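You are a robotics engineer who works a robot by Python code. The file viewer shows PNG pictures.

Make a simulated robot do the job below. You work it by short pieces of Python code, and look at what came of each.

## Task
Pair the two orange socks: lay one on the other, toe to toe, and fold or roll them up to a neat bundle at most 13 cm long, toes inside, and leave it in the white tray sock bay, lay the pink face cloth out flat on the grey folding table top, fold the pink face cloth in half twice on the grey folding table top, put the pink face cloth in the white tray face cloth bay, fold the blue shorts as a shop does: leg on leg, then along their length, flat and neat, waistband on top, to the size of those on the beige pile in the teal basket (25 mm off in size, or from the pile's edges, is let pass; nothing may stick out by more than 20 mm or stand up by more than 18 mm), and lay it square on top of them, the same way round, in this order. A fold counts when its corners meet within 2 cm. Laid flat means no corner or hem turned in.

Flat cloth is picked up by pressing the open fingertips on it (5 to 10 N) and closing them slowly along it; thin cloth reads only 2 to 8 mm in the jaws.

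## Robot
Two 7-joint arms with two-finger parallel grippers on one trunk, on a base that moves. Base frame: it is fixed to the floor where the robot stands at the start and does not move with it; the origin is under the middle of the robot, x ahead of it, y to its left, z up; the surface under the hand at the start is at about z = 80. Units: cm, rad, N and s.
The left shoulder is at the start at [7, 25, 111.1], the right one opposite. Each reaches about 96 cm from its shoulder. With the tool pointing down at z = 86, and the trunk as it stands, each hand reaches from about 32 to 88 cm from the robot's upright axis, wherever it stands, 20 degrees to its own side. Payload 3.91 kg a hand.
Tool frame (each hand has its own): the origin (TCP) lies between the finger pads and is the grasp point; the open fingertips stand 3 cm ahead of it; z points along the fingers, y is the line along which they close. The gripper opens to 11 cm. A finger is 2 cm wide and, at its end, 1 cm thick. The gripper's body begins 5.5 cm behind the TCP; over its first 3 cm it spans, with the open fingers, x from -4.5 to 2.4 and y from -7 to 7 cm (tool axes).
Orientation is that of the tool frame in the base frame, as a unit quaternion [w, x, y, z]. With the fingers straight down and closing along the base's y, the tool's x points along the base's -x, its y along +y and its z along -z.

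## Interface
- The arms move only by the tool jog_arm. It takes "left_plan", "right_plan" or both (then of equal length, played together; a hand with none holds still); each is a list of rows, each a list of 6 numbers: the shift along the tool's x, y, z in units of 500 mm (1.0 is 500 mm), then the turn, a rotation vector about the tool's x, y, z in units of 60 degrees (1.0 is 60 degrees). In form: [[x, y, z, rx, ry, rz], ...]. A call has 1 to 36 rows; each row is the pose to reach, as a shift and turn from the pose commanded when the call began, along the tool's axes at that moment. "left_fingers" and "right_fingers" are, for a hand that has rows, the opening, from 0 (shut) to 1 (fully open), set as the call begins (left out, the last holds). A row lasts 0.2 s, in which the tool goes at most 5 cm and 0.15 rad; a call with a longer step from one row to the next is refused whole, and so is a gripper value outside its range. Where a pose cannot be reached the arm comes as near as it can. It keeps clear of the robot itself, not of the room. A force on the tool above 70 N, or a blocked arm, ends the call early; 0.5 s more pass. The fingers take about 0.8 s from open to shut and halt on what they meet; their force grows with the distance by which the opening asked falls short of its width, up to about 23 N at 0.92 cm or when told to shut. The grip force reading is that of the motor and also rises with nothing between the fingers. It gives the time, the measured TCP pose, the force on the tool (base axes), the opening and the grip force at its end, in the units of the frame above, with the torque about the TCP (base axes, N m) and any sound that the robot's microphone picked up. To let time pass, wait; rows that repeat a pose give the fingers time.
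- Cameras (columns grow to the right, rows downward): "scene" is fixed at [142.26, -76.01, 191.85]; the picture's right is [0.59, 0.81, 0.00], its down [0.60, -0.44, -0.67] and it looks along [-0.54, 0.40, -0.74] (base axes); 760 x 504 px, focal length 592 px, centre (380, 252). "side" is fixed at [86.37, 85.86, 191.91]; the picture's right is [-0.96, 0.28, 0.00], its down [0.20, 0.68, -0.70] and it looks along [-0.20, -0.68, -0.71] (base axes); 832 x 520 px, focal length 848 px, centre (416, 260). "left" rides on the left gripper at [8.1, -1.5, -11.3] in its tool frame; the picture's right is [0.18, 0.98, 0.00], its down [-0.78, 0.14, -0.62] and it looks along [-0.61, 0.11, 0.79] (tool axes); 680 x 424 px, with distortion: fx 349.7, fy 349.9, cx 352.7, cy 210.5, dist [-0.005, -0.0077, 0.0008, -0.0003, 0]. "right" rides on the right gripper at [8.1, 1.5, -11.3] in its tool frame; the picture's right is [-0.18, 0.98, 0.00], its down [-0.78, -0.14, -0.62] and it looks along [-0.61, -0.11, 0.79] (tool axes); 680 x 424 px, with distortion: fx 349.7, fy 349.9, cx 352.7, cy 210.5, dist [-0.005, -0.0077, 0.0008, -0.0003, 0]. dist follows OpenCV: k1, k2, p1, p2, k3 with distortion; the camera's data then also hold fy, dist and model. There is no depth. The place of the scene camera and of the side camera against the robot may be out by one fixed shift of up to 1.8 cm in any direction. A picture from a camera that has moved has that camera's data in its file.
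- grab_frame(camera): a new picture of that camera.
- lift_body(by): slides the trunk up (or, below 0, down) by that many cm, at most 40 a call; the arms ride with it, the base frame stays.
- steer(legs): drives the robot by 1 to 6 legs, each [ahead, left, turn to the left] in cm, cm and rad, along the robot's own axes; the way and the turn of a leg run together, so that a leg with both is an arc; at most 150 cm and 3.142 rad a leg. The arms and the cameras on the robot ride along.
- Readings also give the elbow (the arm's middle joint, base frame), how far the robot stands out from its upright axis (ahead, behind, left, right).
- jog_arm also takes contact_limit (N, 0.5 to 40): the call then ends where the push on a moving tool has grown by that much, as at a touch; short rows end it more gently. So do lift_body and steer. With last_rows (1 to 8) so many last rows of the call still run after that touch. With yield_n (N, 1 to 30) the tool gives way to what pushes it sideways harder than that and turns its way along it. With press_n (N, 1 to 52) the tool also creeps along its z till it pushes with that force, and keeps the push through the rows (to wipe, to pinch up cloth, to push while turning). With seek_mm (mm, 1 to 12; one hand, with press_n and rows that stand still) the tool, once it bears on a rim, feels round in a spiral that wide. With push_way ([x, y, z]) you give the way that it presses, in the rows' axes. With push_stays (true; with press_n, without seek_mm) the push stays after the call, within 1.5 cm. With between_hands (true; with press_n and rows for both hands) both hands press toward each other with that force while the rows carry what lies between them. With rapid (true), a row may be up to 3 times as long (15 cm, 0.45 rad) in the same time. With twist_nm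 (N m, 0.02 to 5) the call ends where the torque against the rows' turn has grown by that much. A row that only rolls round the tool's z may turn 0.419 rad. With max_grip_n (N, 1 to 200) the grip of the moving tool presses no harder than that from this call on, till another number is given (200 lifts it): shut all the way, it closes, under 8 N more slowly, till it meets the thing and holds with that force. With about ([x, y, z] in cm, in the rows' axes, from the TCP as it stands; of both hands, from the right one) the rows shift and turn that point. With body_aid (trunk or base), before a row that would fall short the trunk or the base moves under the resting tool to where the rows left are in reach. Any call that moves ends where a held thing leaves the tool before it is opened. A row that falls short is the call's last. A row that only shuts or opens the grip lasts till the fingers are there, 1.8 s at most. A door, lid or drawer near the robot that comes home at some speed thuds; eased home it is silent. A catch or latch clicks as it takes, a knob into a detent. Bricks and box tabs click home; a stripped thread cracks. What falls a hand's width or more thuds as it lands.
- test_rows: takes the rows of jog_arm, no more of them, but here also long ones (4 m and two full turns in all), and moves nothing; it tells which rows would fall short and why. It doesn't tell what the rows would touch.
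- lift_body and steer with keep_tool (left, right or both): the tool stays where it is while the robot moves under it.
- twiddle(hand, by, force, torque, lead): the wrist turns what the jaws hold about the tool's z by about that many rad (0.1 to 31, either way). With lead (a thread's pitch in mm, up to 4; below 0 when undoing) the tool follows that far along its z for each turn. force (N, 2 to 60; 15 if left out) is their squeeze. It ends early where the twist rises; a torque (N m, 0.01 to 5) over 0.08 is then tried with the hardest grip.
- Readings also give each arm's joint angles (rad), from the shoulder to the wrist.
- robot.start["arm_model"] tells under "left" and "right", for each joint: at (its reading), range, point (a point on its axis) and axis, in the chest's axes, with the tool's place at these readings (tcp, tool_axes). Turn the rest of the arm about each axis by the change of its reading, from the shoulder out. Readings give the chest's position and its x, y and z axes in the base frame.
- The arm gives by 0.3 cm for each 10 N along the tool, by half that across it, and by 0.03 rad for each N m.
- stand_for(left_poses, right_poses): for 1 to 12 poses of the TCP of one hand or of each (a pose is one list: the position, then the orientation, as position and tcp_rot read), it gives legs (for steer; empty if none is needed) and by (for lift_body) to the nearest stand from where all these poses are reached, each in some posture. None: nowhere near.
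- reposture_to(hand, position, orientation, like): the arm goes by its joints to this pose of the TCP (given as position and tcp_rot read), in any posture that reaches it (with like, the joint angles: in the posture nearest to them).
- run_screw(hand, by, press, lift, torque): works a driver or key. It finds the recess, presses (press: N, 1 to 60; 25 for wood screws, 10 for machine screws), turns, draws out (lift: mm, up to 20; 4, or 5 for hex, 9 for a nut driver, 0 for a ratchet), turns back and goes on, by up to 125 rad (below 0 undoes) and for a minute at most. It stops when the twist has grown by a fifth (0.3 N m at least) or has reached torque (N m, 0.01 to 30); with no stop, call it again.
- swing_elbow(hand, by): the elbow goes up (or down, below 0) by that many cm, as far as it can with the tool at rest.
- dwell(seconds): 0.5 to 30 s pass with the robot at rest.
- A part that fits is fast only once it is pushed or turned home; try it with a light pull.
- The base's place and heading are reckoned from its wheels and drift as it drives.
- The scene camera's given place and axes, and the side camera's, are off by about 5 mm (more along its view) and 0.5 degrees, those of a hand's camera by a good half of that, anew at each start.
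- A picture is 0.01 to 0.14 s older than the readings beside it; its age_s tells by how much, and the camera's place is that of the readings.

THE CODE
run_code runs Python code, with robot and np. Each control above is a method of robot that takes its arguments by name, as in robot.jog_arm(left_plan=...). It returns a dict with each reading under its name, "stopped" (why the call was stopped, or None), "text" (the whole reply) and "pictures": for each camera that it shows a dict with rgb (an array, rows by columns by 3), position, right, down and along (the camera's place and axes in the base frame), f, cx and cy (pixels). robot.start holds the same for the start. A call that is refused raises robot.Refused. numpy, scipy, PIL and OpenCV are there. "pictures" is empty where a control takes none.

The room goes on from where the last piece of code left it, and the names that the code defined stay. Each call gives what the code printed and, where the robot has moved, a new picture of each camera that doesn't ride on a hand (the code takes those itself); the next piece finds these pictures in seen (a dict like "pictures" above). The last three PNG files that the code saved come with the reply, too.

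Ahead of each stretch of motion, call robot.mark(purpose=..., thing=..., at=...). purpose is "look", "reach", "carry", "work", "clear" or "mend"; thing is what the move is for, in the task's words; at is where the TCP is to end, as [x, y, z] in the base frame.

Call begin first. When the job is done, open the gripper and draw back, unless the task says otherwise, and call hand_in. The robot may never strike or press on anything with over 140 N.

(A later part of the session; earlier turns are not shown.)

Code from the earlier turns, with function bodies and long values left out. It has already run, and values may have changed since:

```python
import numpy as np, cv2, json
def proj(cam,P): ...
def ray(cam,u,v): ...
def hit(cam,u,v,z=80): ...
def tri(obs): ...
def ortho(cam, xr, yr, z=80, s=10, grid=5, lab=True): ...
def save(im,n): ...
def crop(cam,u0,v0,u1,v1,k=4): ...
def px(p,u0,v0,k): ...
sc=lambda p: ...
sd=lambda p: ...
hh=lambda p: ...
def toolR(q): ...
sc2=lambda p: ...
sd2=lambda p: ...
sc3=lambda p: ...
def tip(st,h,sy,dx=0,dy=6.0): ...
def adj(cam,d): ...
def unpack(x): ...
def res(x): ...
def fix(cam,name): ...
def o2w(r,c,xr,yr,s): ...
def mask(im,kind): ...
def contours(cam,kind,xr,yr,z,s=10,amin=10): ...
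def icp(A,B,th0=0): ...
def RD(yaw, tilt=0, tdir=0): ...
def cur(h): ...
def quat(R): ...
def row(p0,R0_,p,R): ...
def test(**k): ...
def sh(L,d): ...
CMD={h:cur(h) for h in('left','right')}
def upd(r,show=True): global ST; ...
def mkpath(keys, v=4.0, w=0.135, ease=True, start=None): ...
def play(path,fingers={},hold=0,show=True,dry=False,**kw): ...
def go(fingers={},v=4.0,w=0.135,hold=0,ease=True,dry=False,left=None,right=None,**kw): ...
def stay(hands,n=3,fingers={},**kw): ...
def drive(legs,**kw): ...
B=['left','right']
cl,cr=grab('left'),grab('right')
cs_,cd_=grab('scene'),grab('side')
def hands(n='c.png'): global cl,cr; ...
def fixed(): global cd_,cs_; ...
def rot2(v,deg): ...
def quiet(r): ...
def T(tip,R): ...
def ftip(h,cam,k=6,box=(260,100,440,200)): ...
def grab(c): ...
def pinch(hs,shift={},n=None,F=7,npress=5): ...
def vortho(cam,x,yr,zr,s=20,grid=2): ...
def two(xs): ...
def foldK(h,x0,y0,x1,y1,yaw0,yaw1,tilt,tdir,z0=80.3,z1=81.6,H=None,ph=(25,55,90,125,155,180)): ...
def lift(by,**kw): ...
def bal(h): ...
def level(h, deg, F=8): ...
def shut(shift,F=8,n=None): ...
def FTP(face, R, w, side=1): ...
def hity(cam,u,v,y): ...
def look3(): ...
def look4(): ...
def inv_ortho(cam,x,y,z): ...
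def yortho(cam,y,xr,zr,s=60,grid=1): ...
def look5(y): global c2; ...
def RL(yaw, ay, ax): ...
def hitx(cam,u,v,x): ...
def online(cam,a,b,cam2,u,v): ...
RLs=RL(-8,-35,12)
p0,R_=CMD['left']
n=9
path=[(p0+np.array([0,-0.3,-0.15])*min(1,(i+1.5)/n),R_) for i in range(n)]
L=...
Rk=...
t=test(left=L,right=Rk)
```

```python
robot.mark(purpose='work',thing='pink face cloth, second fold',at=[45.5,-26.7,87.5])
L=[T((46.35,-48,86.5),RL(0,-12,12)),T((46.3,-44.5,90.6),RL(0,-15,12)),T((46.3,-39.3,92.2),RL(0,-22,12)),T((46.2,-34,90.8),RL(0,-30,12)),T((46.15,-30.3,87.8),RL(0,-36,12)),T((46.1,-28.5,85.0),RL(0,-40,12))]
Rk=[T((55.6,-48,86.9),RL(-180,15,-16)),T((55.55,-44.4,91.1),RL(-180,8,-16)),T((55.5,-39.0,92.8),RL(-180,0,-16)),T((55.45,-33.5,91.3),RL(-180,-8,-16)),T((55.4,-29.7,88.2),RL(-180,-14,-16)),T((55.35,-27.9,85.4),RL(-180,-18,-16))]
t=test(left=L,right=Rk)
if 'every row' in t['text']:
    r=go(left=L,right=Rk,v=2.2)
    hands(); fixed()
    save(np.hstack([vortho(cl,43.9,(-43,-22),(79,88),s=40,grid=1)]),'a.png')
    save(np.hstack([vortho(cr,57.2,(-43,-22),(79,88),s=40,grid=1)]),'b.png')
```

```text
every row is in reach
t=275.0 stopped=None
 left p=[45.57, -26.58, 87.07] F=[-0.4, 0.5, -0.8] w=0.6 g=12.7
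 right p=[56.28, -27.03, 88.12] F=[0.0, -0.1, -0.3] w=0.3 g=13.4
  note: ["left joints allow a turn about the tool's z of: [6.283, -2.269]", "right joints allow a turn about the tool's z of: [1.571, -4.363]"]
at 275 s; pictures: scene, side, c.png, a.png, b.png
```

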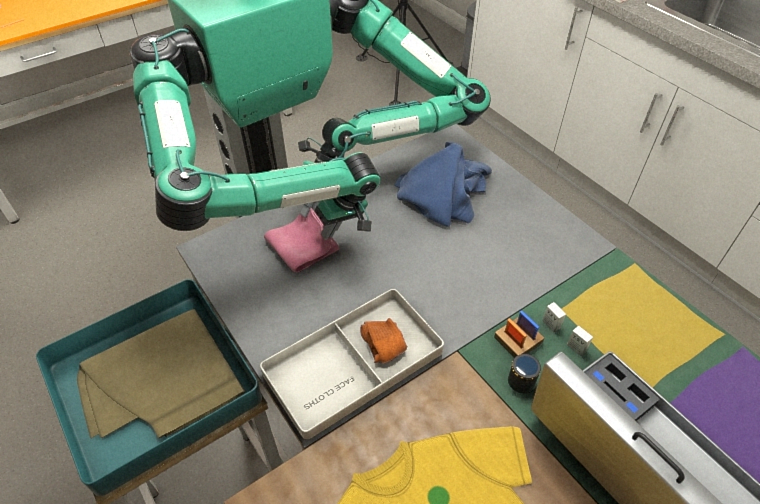

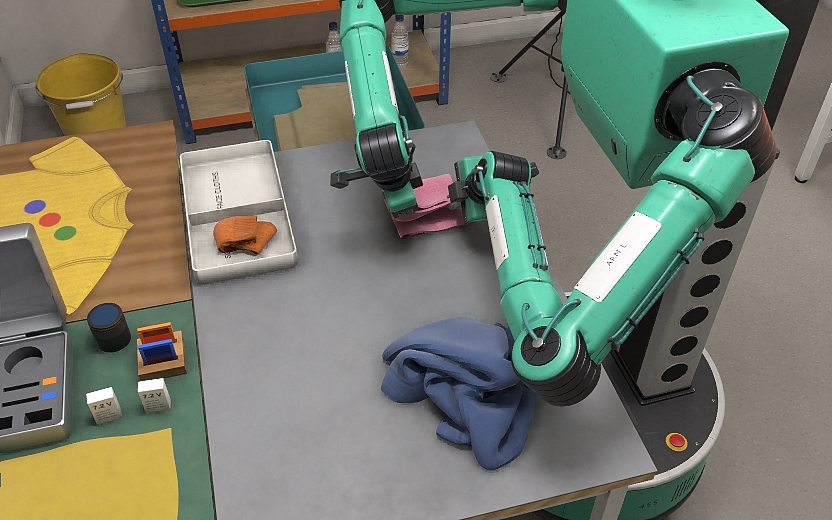

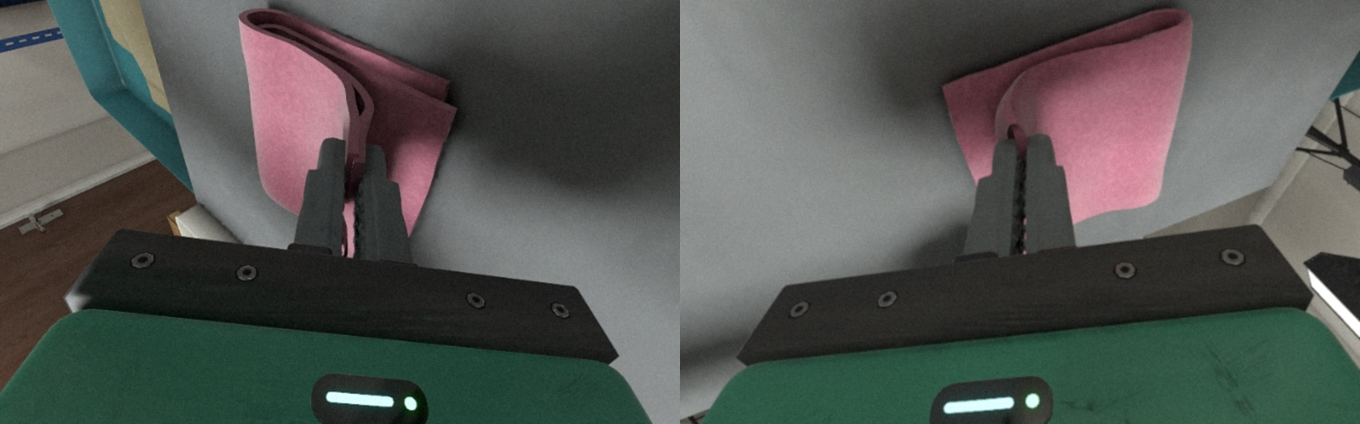

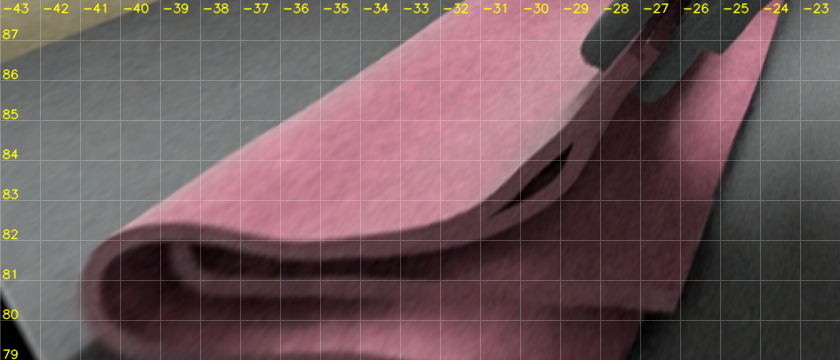

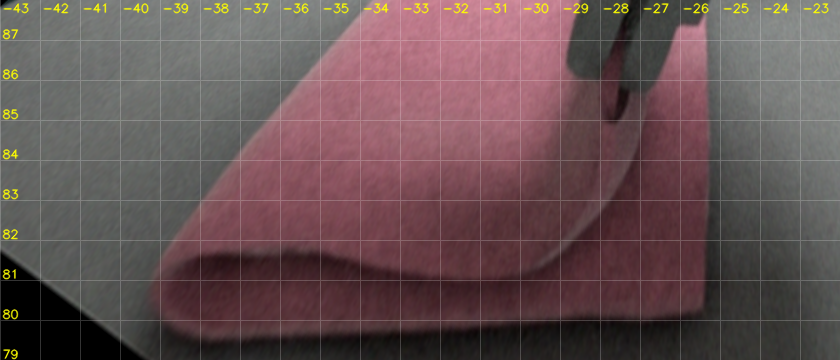

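```python
save(crop(cl,225,0,475,220,5),'a.png'); save(crop(cr,240,0,530,240,4),'b.png')
save(np.hstack([ortho(cs_,(40,62),(-44,-20),z=81,s=26,grid=2),ortho(cd_,(40,62),(-44,-20),z=81,s=26,grid=2)]),'d.png')
print('L1',hit(cl,449,82,80.2).round(2),'L2',hit(cl,456,107,80.5).round(2),'L1 start of loop',hit(cl,272,10,80.2).round(2))
print('far corner',hit(cr,263,86,80.6).round(2),'far nose',hit(cr,511,20,81.1).round(2))
print(cl['position'],cr['position'])
```

```text
L1 [ 42.94 -26.94  80.2 ] L2 [ 43.72 -26.09  80.5 ] L1 start of loop [ 43.55 -39.38  80.2 ]
far corner [ 57.36 -25.49  80.6 ] far nose [ 56.87 -39.31  81.1 ]
[ 35.62872605 -20.89987125  95.19554522] [ 66.8774745 -25.5988526  97.030476 ]
at 275 s; pictures: a.png, b.png, d.png
```

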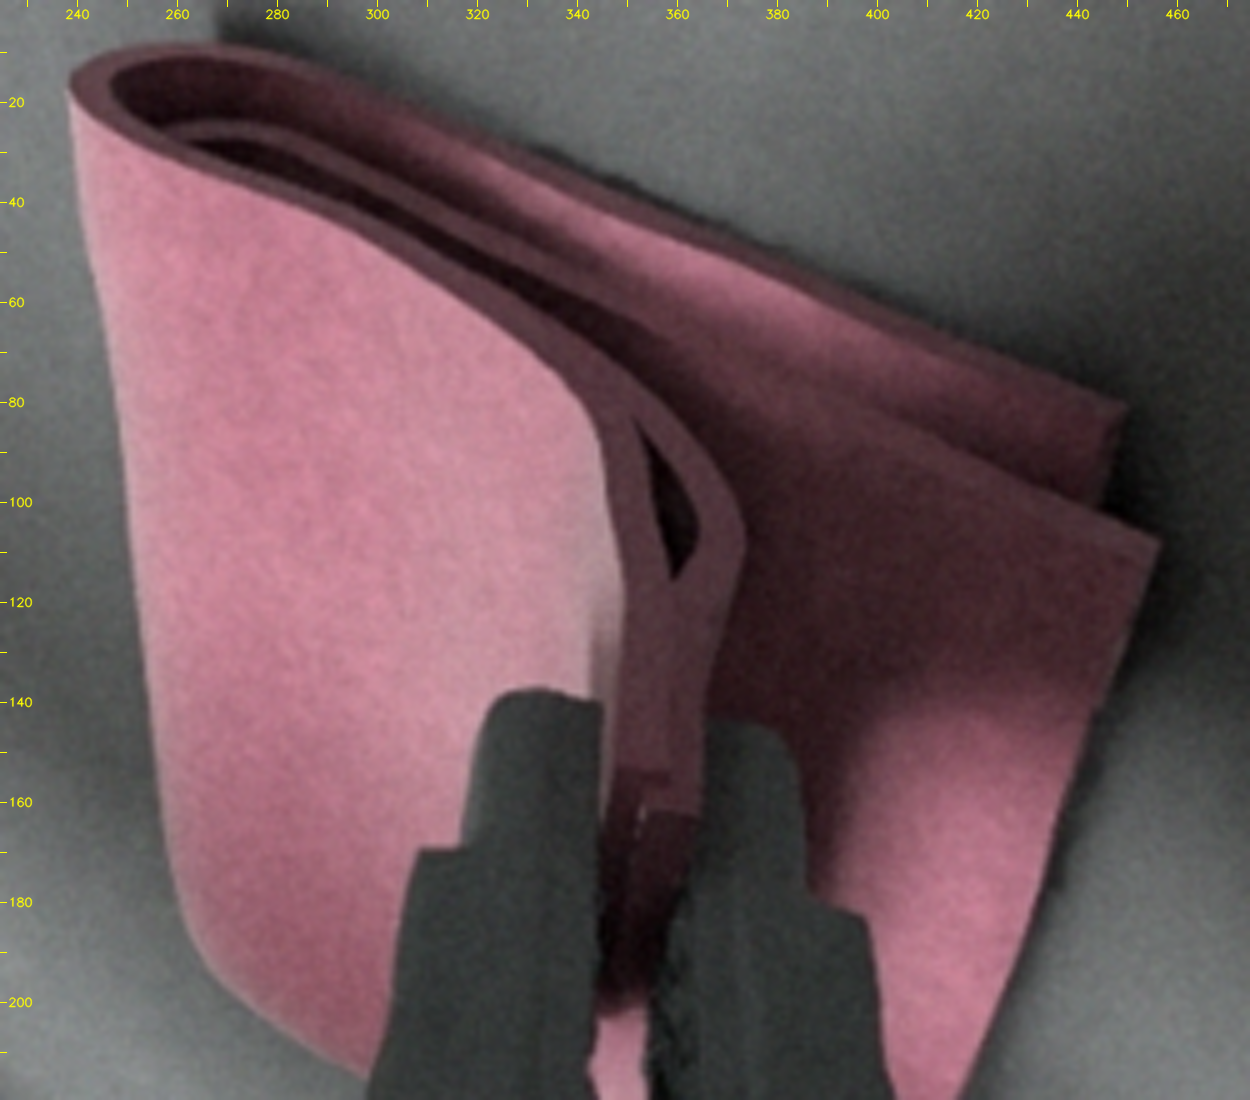

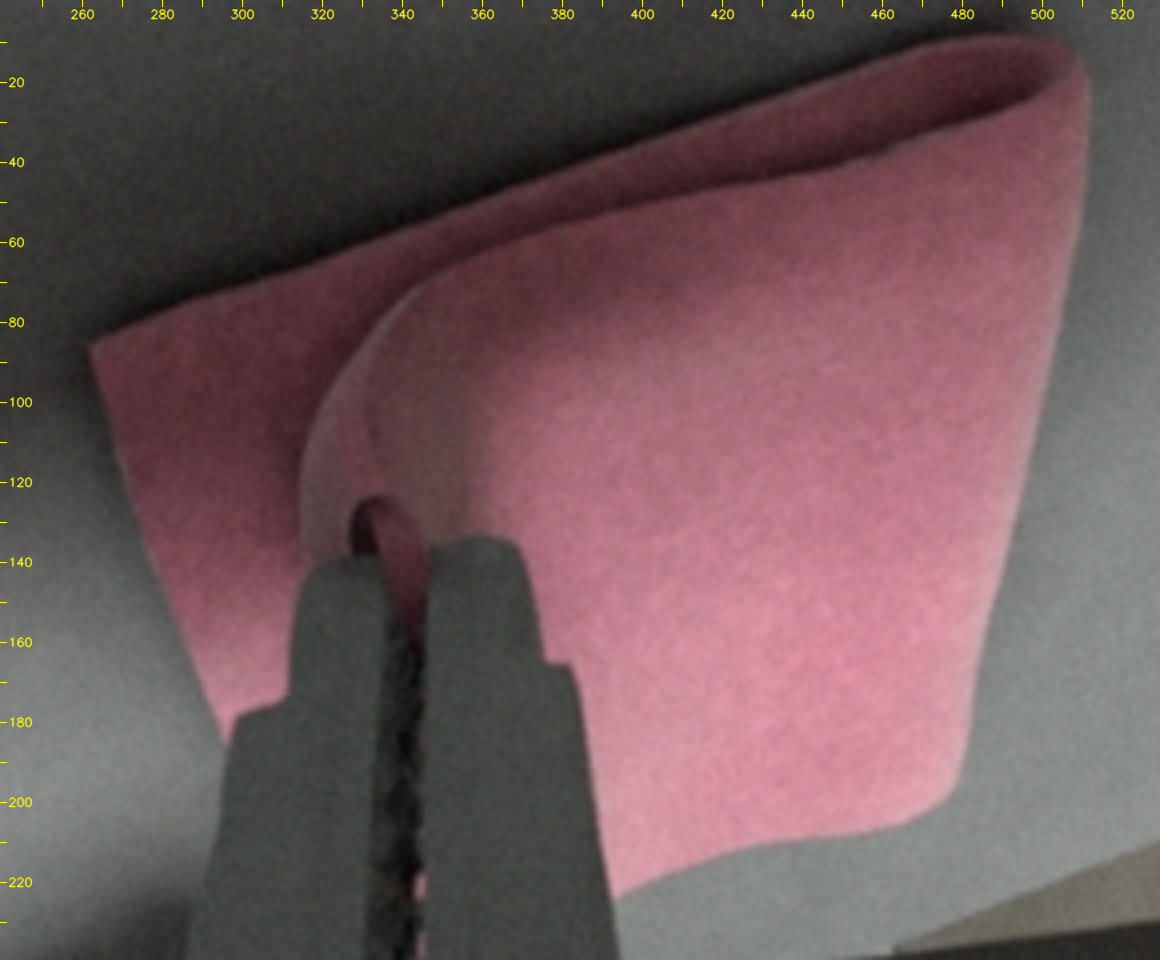

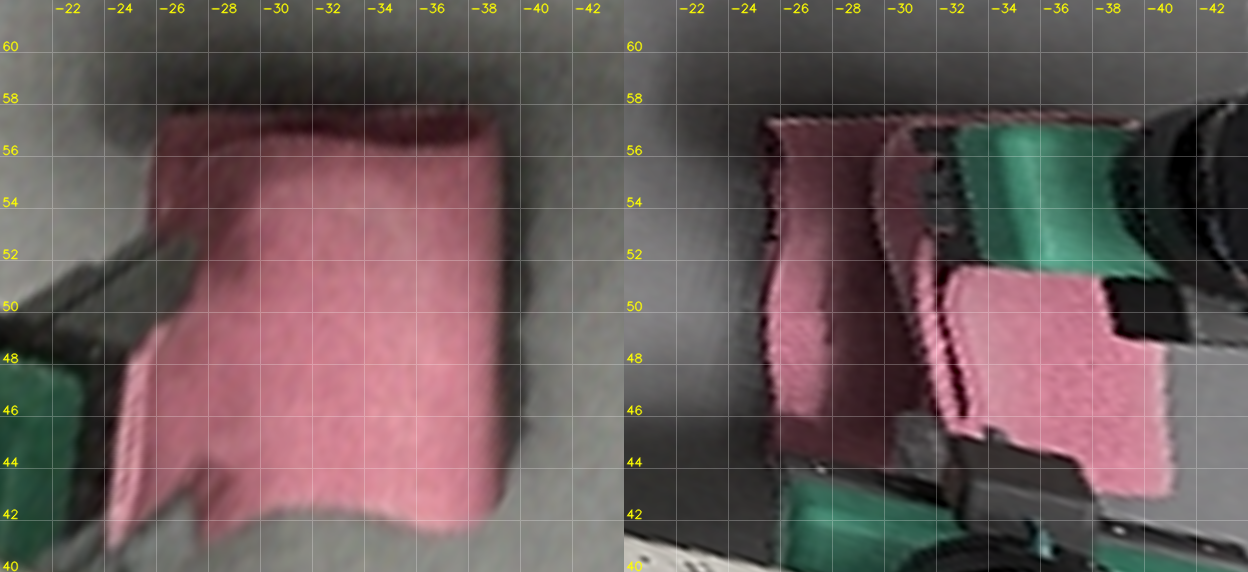

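```python
def toolpt(h,cam,u,v,xt):
    p,R=cur(h); c=np.array(cam['position']); d=hit(cam,u,v,80)-c
    ct=R.T@(c-p); dt=R.T@d; return ct+dt*(xt-ct[0])/dt[0]
for xt in (1.6,2.0,2.4,2.8):
    print(xt,'L4',toolpt('left',cl,351,153,xt).round(2),'L3',toolpt('left',cl,359,162,xt).round(2))
print('tip',toolpt('left',cl,344,140,1.0).round(2))
print('L4 corner tri',tri([(cl,351,153),(cs_,*inv_ortho(cs_,41.0,-24.5,81))]))
for xt in (1.2,1.6,2.0): print(xt,'far',toolpt('right',cr,332,124,xt).round(2))
```

```text
1.6 L4 [ 1.6  -0.28  0.74] L3 [1.6  0.03 0.14]
2.0 L4 [ 2.   -0.35 -0.  ] L3 [ 2.   -0.06 -0.56]
2.4 L4 [ 2.4  -0.41 -0.74] L3 [ 2.4  -0.14 -1.27]
2.8 L4 [ 2.8  -0.48 -1.48] L3 [ 2.8  -0.23 -1.97]
tip [ 1.   -0.5   2.94]
L4 corner tri (array([ 45.02858475, -27.26351135,  85.75511958]), [0.64, 0.64])
1.2 far [ 1.2  -0.45  4.2 ]
1.6 far [ 1.6  -0.32  3.26]
2.0 far [ 2.   -0.19  2.31]
at 275 s; pictures: none, as the robot has not moved
```

```python
robot.mark(purpose='mend',thing='pink face cloth, shift the near end of the second fold back',at=[44.7,-28,87])
L=[T((45.8,-33,88),RL(0,-34,12)),T((45.5,-38.5,90.8),RL(0,-25,12)),T((45.5,-44.5,89.8),RL(0,-20,12))]
Rk=[T((55.0,-31.5,89.3),RL(-180,-12,-16)),T((54.7,-37.3,92.3),RL(-180,-3,-16)),T((54.7,-43,91.6),RL(-180,3,-16))]
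r=go(left=L,right=Rk,v=2.4)
L=[T((45.45,-40.1,91.4),RL(0,-24,12)),T((45.35,-35.2,90.1),RL(0,-32,12)),T((45.3,-31.7,87.3),RL(0,-38,12)),T((45.25,-29.9,84.5),RL(0,-42,12))]
Rk=[T((54.6,-39,92.7),RL(-180,0,-16)),T((54.55,-33.5,91.2),RL(-180,-8,-16)),T((54.5,-29.7,88.1),RL(-180,-15,-16)),T((54.5,-27.7,85.0),RL(-180,-20,-16))]
r=go(left=L,right=Rk,v=2.2)
hands(); fixed()
save(np.vstack([vortho(cl,43.4,(-43,-22),(79,88),s=50,grid=1),vortho(cr,57.3,(-43,-22),(79,88),s=50,grid=1)]),'a.png')
save(crop(cl,225,0,475,220,5),'b.png')
```

```text
t=278.3 stopped=None
 left p=[44.84, -43.47, 92.41] F=[0.0, 0.1, -0.3] w=0.6 g=12.9
 right p=[55.62, -43.06, 94.49] F=[0.2, -0.8, -0.5] w=0.3 g=13.6
  note: ["left joints allow a turn about the tool's z of: [5.236, -1.396]", "right joints allow a turn about the tool's z of: [1.92, -4.014]"]
t=281.6 stopped=None
 left p=[44.73, -27.9, 86.52] F=[-0.2, 0.4, -1.1] w=0.57 g=12.2
 right p=[55.39, -26.67, 87.72] F=[0.3, -0.2, -0.1] w=0.3 g=13.0
  note: ["left joints allow a turn about the tool's z of: [6.283, -2.269]", "right joints allow a turn about the tool's z of: [1.571, -4.363]"]
at 282 s; pictures: scene, side, c.png, a.png, b.png
```

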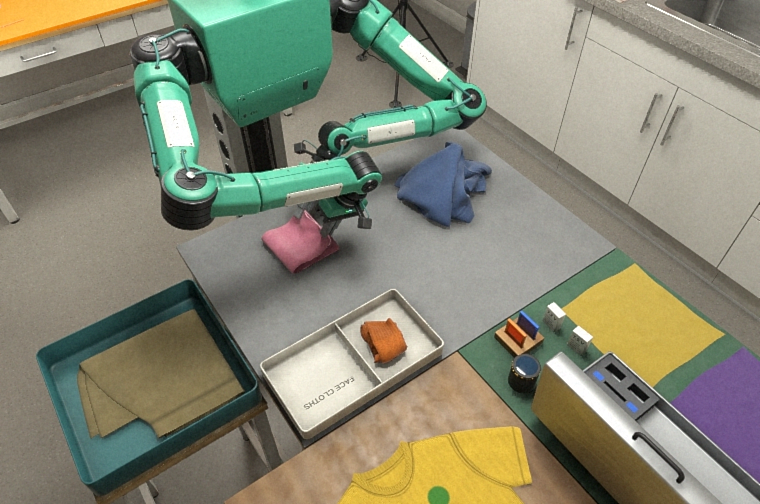

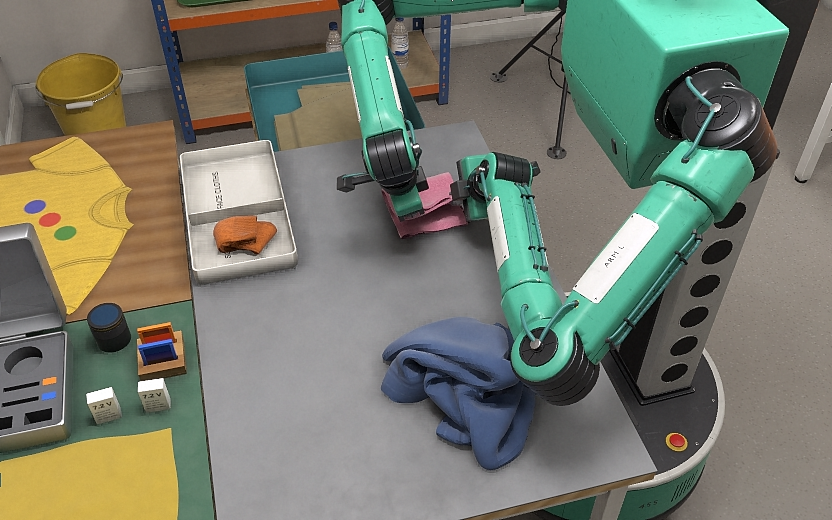

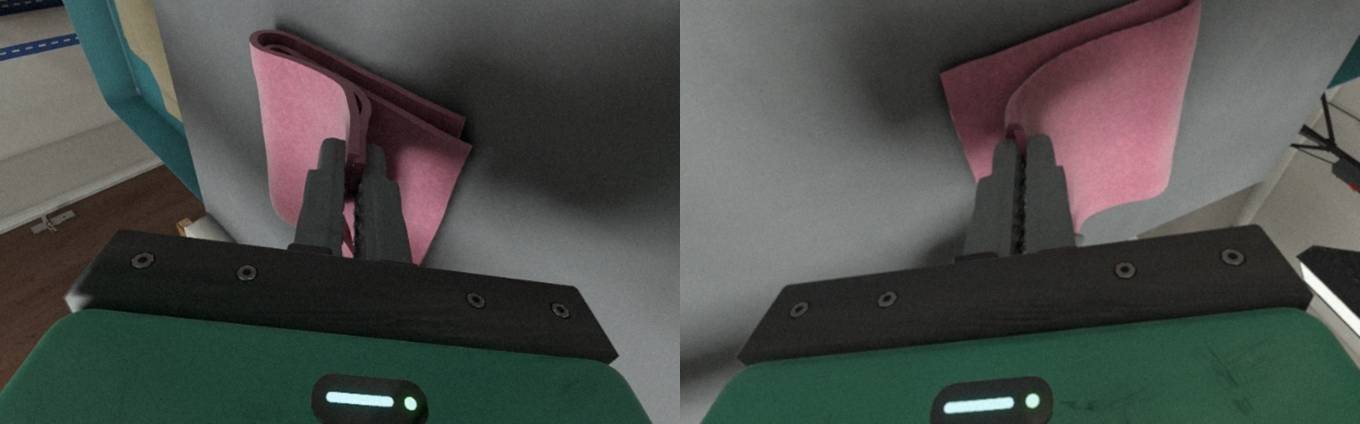

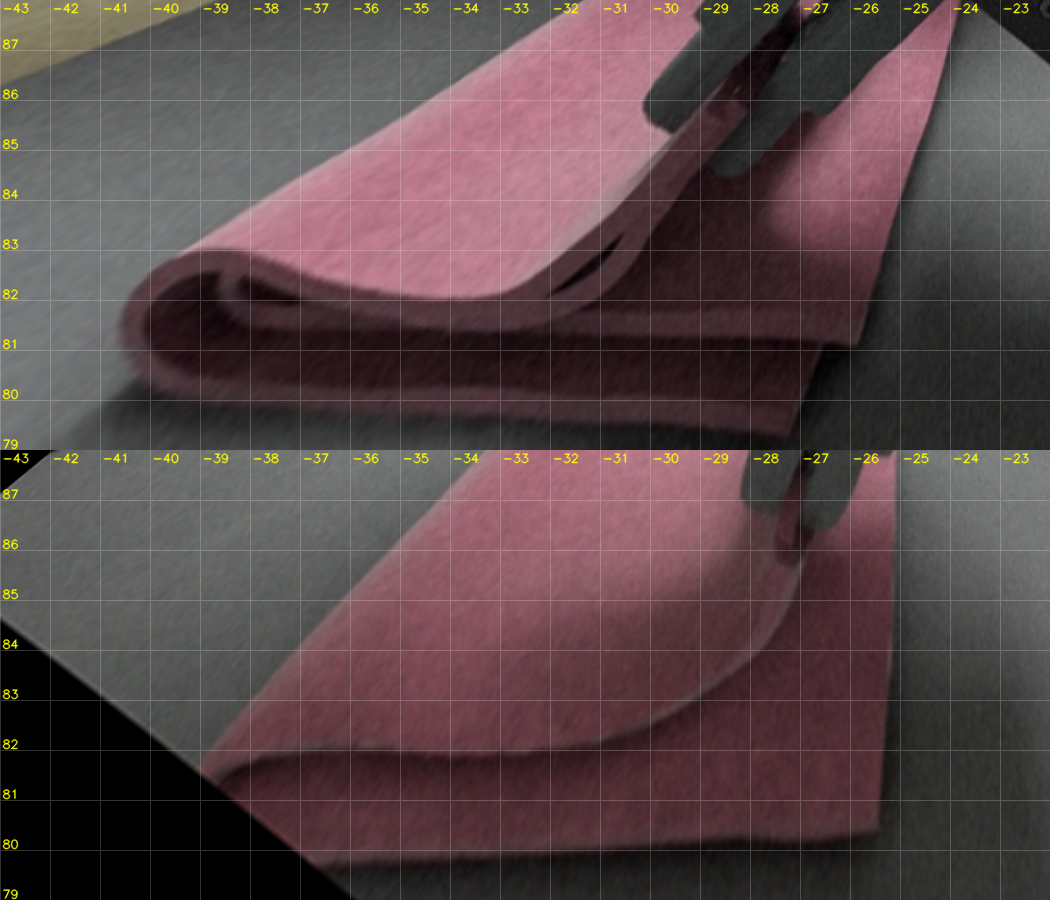

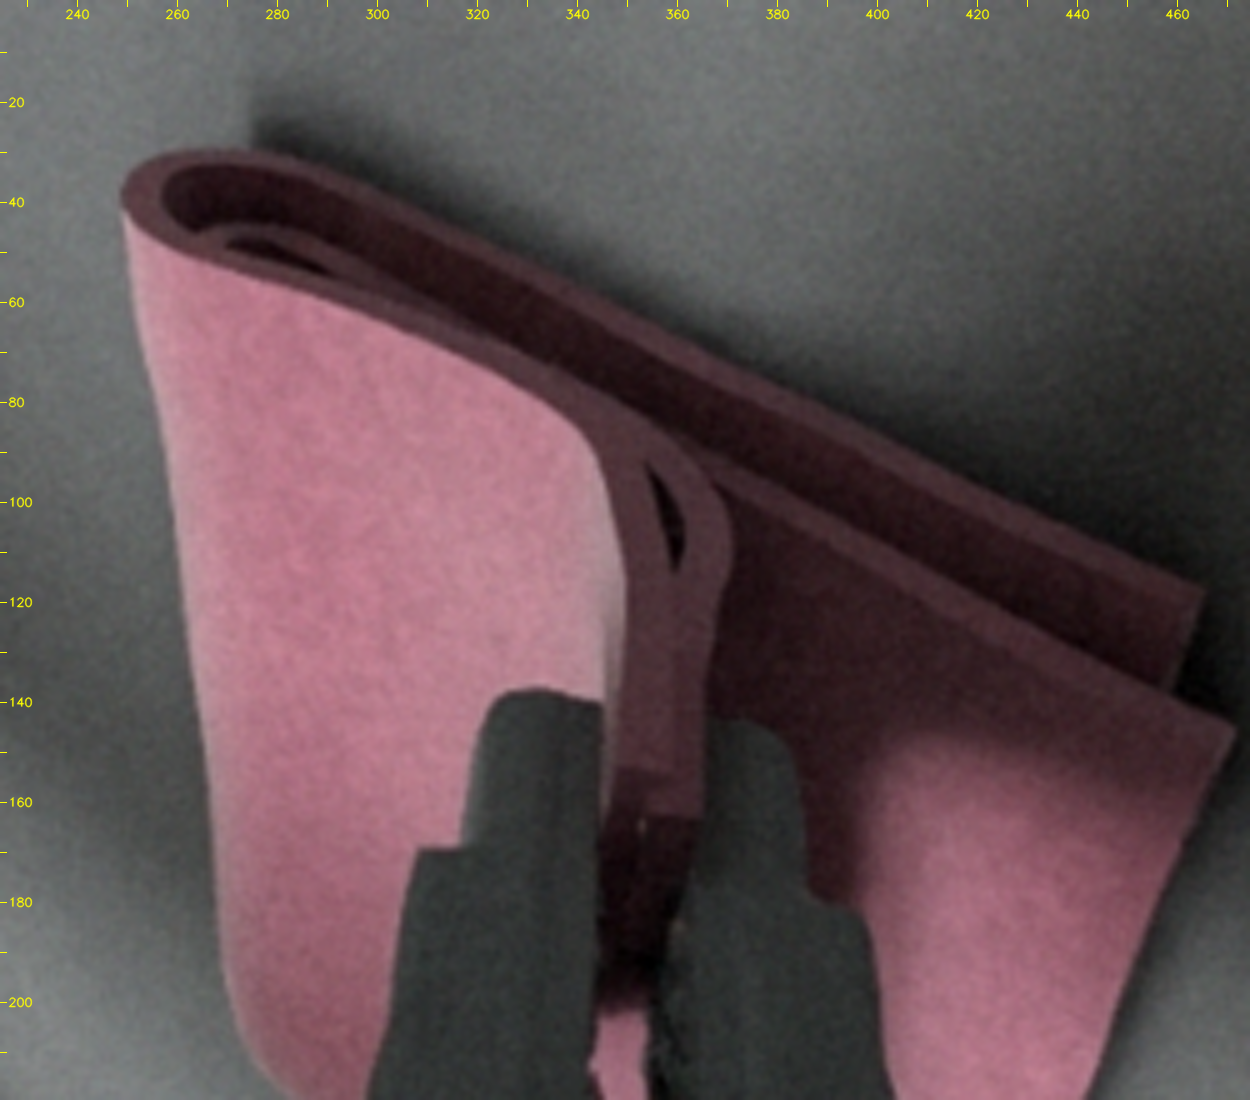

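```python
robot.mark(purpose='work',thing='pink face cloth, lay the second fold down',at=[44.7,-26.7,84.8])
RLe=RL(0,-45,10); RRe=RL(-180,-22,-14)
L=[T((45.2,-29.2,83.4),RL(0,-44,11)),T((45.2,-28.85,82.55),RLe)]
Rk=[T((54.5,-26.9,83.7),RL(-180,-21,-15)),T((54.5,-26.45,82.8),RRe)]
r=go(left=L,right=Rk,v=0.8)
hands('b.png')
robot.mark(purpose='clear',thing='pink face cloth',at=[45,-20,89])
pl=CMD['left'][0]; prr=CMD['right'][0]
ol=-0.7*RLe[:,1]
orr=-0.6*RRe[:,1]
pathL=[(pl+ol*.8,RLe),(pl+ol,RLe)]+[(pl+ol+np.array([0,d,0.3*d+0.06*d*d]),RLe) for d in (0.8,1.8,2.8,3.8,4.6,5.0)]
pathR=[(prr+orr*.8,RRe),(prr+orr,RRe)]+[(prr+orr+np.array([0.25*d,0.3*d,d]),RRe) for d in (0.6,1.5,2.6,3.6,4.4,4.8)]
r=play({'left':pathL,'right':pathR},fingers={'left':2.2,'right':2.4},max_grip_n=200)
hands(); fixed()
save(np.vstack([vortho(cl,43.4,(-43,-22),(79,86),s=50,grid=1),vortho(cr,57.3,(-43,-22),(79,86),s=50,grid=1)]),'a.png')
save(np.hstack([ortho(cs_,(40,62),(-44,-20),z=81,s=26,grid=2),ortho(cd_,(40,62),(-44,-20),z=81,s=26,grid=2)]),'d.png')
```

```text
t=283.1 stopped=None
 left p=[44.79, -26.71, 84.5] F=[-0.2, 0.6, -0.5] w=0.6 g=12.3
 right p=[55.3, -25.37, 85.51] F=[-0.1, 0.1, -0.6] w=0.3 g=12.7
  note: ["left joints allow a turn about the tool's z of: [6.283, -2.269]", "right joints allow a turn about the tool's z of: [1.745, -4.363]"]
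t=285.2 stopped=None
 left p=[44.83, -22.16, 88.0] F=[-0.2, 0.6, -1.3] w=2.2 g=0.1
 right p=[56.45, -23.33, 90.06] F=[-0.1, 0.0, -0.7] w=2.4 g=0.1
  note: ["left joints allow a turn about the tool's z of: [6.283, -2.269]", "right joints allow a turn about the tool's z of: [1.571, -4.363]"]
at 285 s; pictures: scene, side, c.png, a.png, d.png
```

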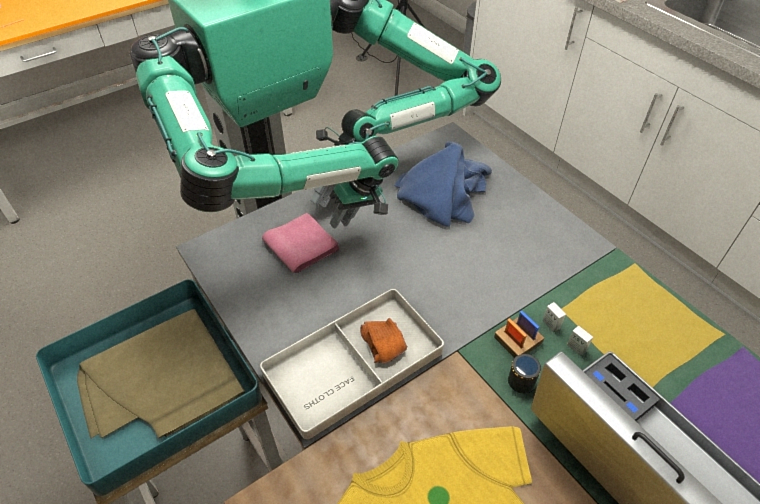

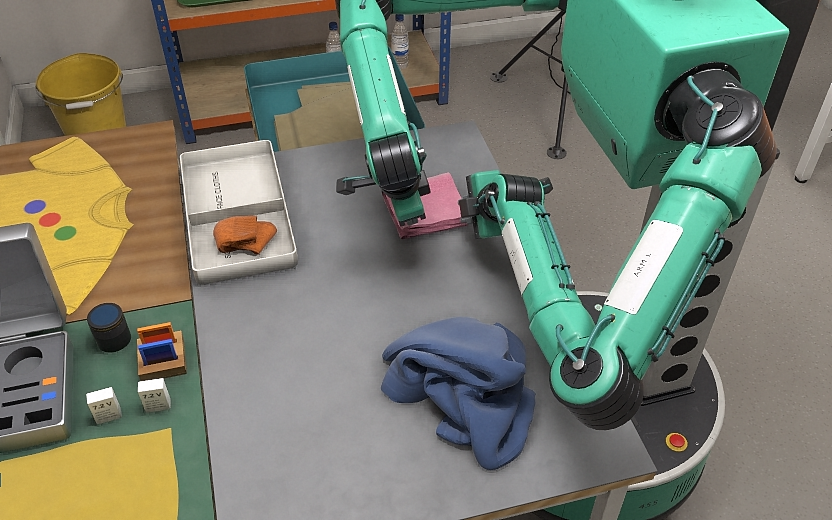

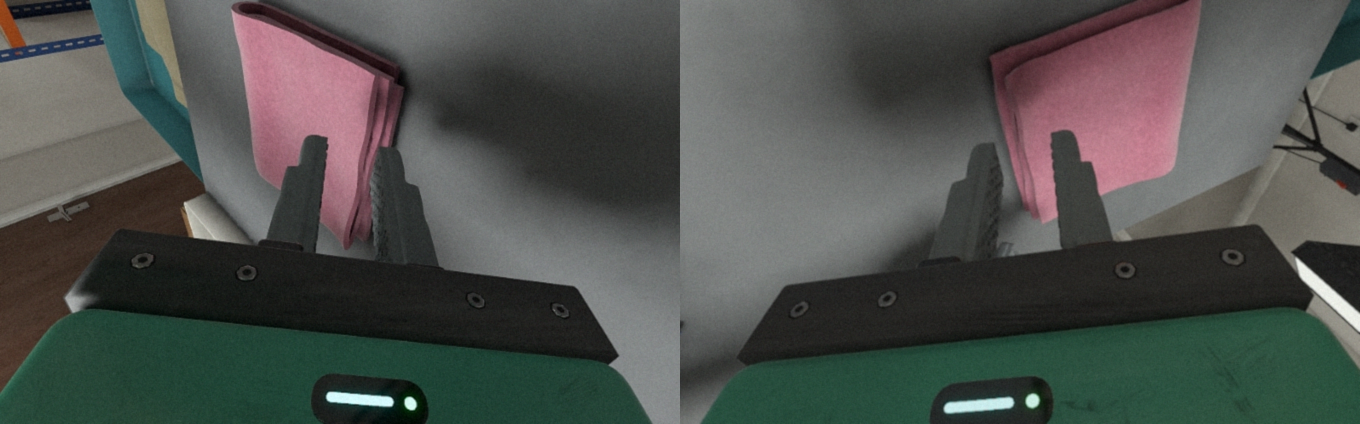

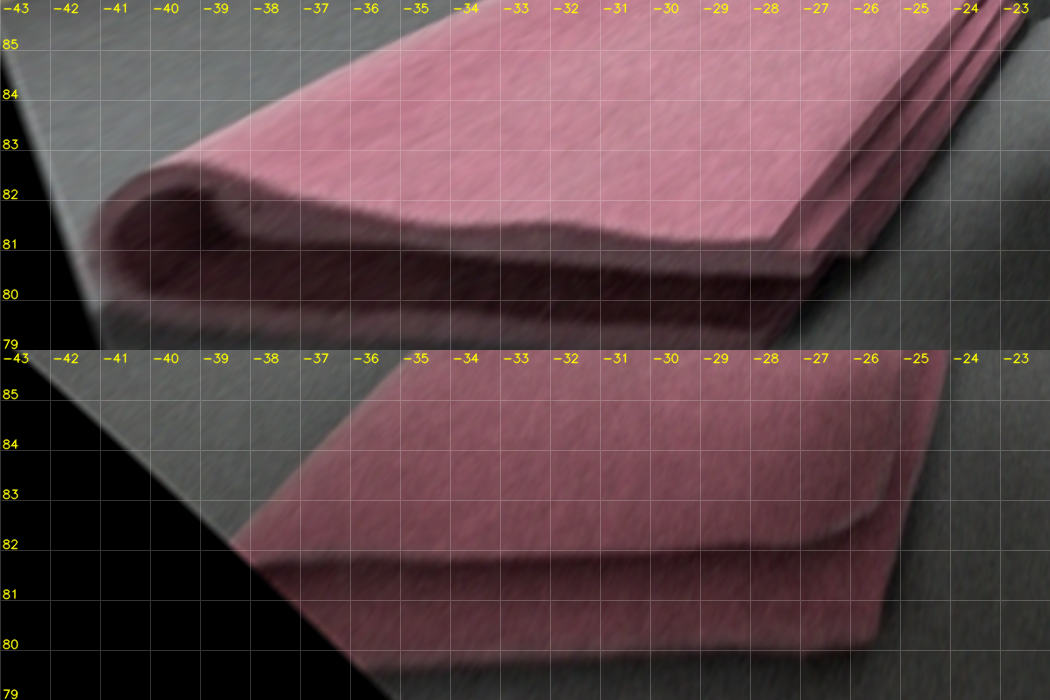

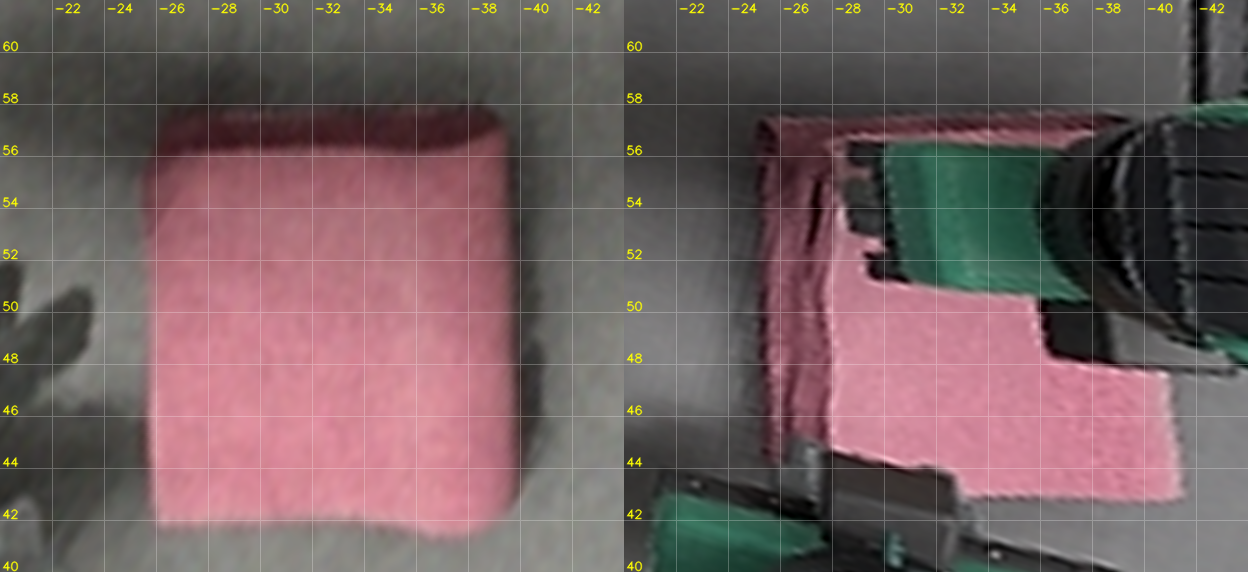

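```python
ml=np.mean([grab('left')['rgb'].astype(float) for i in range(4)],0); mr=np.mean([grab('right')['rgb'].astype(float) for i in range(4)],0)
c2=dict(cl); c2['rgb']=np.clip((ml/255)**.6*330-20,0,255).astype(np.uint8)
c3=dict(cr); c3['rgb']=np.clip((mr/255)**.6*330-20,0,255).astype(np.uint8)
save(np.hstack([crop(c2,360,45,420,115,10),crop(c3,330,170,390,240,10)]),'a.png')
save(np.hstack([crop(c2,325,195,385,265,10),crop(c3,295,35,355,105,10)]),'b.png')
```

```text
at 285 s; pictures: a.png, b.png
```

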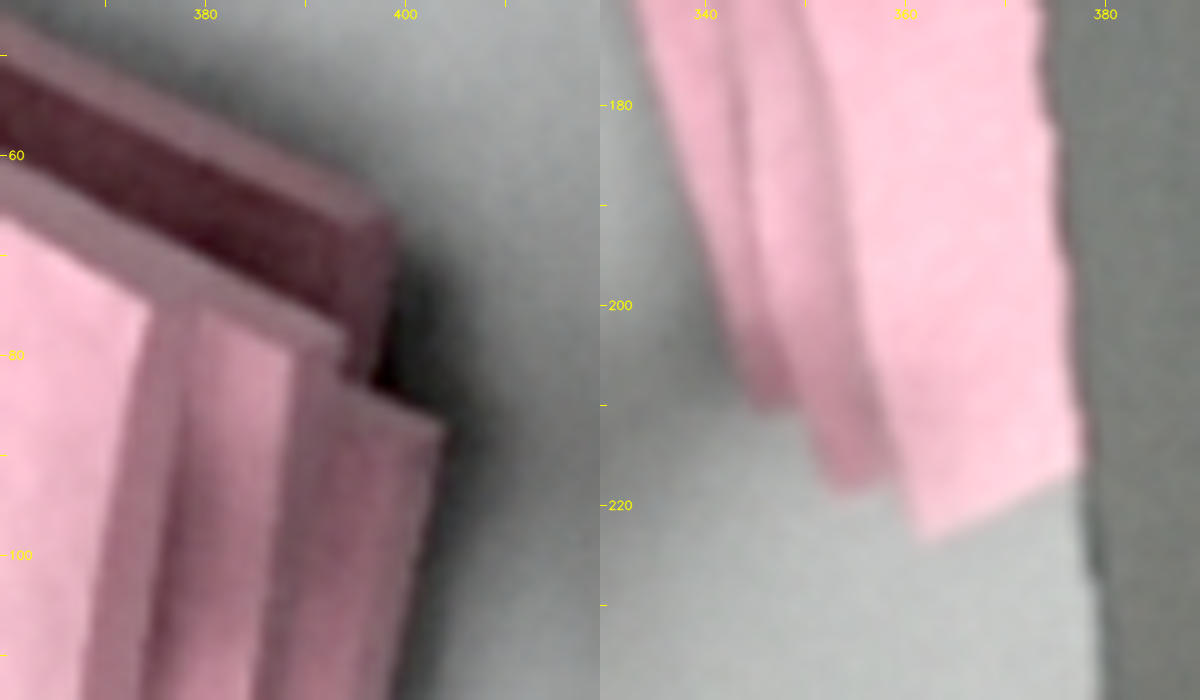

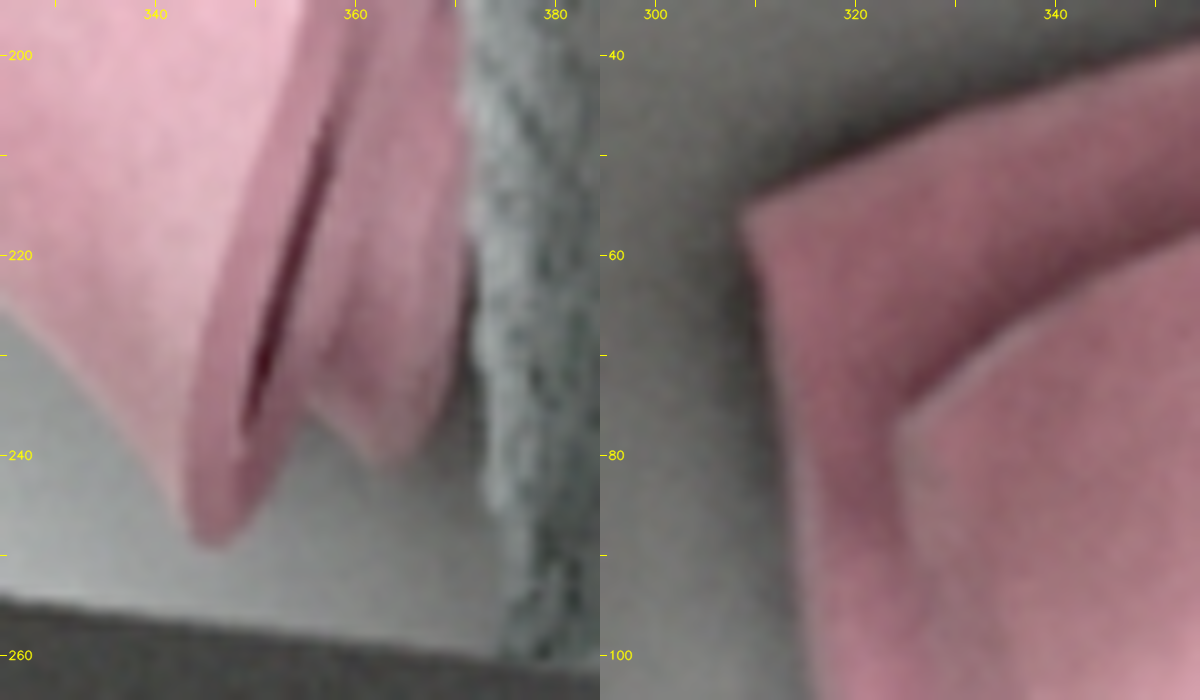

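```python
P={}
P['L4']=tri([(cl,374.5,75),(cr,361.5,223.5)]); P['L3']=tri([(cl,388.5,80),(cr,353,219)]); P['L2']=tri([(cl,400,89),(cr,345,210.5)])
P['L1']=(hit(cl,393.5,67,80.35),0)
P['U']=tri([(cl,346,246),(cr,325,78)]); P['Lo']=tri([(cl,364,238),(cr,310,57)])
for k,v in P.items(): print(k,np.round(v[0],2),v[1])
import itertools
for a,b in itertools.combinations(['L1','L2','L3','L4'],2): d=P[a][0]-P[b][0]; print(a,b,round(np.linalg.norm(d),2),round(np.linalg.norm(d[:2]),2))
d=P['U'][0]-P['Lo'][0]; print(np.linalg.norm(d),np.linalg.norm(d[:2]))
```

```text
L4 [ 42.9  -26.46  82.09] [0.33, 0.33]
L3 [ 43.13 -26.    81.45] [0.34, 0.34]
L2 [ 43.69 -25.68  80.69] [0.35, 0.35]
L1 [ 42.94 -27.07  80.35] 0
U [ 56.61 -26.14  82.17] [0.5, 0.5]
Lo [ 57.02 -26.05  80.18] [0.49, 0.49]
L1 L2 1.62 1.58
L1 L3 1.55 1.09
L1 L4 1.84 0.6
L2 L3 1.0 0.64
L2 L4 1.79 1.11
L3 L4 0.83 0.52
2.0291453740706493 0.42111715556251894
at 285 s; pictures: none, as the robot has not moved
```

```python
robot.mark(purpose='work',thing='pink face cloth, pat the fold flat',at=[44,-27,84.5])
RLp=RL(0,-22,8); RRp=RL(-180,-8,-10)
L=[T((44.5,-26.5,85.3),RL(0,-33,9)),T((44.4,-28.0,83.2),RLp)]
Rk=[T((55.7,-26.3,85.5),RL(-180,-14,-12)),T((55.5,-27.3,83.2),RRp)]
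r=go(left=L,right=Rk,fingers={'left':0,'right':0},v=1.5,max_grip_n=200)
r=go(left=[T((44.4,-28.0,81.75),RLp)],right=[T((55.5,-27.3,81.8),RRp)],v=0.6,contact_limit=6)
r=stay(B,4,press_n=6)
robot.mark(purpose='clear',thing='pink face cloth',at=[45,-22,89])
L=[T((44.4,-27.6,84),RLp),T((44.8,-23.5,86.5),RL(0,-35,9))]
Rk=[T((55.5,-27.3,84.2),RRp),T((56,-26.5,87.5),RL(-180,-8,-10))]
r=go(left=L,right=Rk,v=1.8)
hands(); fixed()
ml=np.mean([grab('left')['rgb'].astype(float) for i in range(4)],0); mr=np.mean([grab('right')['rgb'].astype(float) for i in range(4)],0)
c2=dict(cl); c2['rgb']=np.clip((ml/255)**.6*330-20,0,255).astype(np.uint8)
c3=dict(cr); c3['rgb']=np.clip((mr/255)**.6*330-20,0,255).astype(np.uint8)
def around(cam,P,r=35,k=10):
    u,v=np.round(proj(cam,np.array(P,float))).astype(int); H,W=cam['rgb'].shape[:2]
    u=min(max(u,r),W-r); v=min(max(v,r),H-r); return crop(cam,u-r,v-r,u+r,v+r,k)
save(np.hstack([around(c2,(43.2,-26.4,81)),around(c3,(43.2,-26.4,81))]),'a.png')
save(np.hstack([around(c2,(57,-26,81)),around(c3,(57,-26,81))]),'b.png')
```

```text
t=286.9 stopped=None
 left p=[43.94, -26.83, 85.81] F=[-0.2, 0.4, -0.5] w=0.0 g=18.4
 right p=[56.08, -26.89, 86.1] F=[-0.1, 0.1, -0.2] w=0.0 g=17.9
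  note: ["left joints allow a turn about the tool's z of: [4.538, -2.094]", "right joints allow a turn about the tool's z of: [1.571, -4.363]"]
t=288.0 stopped=None
 left p=[43.98, -26.85, 84.45] F=[0.1, -0.1, 1.9] w=0.0 g=17.8
 right p=[56.11, -26.98, 84.75] F=[-0.3, 0.1, 0.7] w=0.0 g=18.1
  note: ["left joints allow a turn about the tool's z of: [4.363, -2.094]", "right joints allow a turn about the tool's z of: [1.571, -4.363]"]
t=289.3 stopped=None
 left p=[44.0, -26.92, 84.24] F=[-0.1, 1.8, 4.5] w=0.0 g=17.6
 right p=[56.01, -26.96, 84.36] F=[0.6, 0.1, 4.1] w=0.0 g=18.2
  note: ["left joints allow a turn about the tool's z of: [4.363, -2.094]", "right joints allow a turn about the tool's z of: [1.571, -4.363]"]
t=291.1 stopped=None
 left p=[44.4, -21.77, 88.95] F=[-0.3, 0.4, -0.9] w=0.0 g=18.3
 right p=[56.54, -26.04, 90.46] F=[-0.1, -0.1, -0.6] w=0.0 g=18.0
  note: ["left joints allow a turn about the tool's z of: [6.283, -2.269]", "right joints allow a turn about the tool's z of: [1.571, -4.363]"]
at 291 s; pictures: scene, side, c.png, a.png, b.png
```

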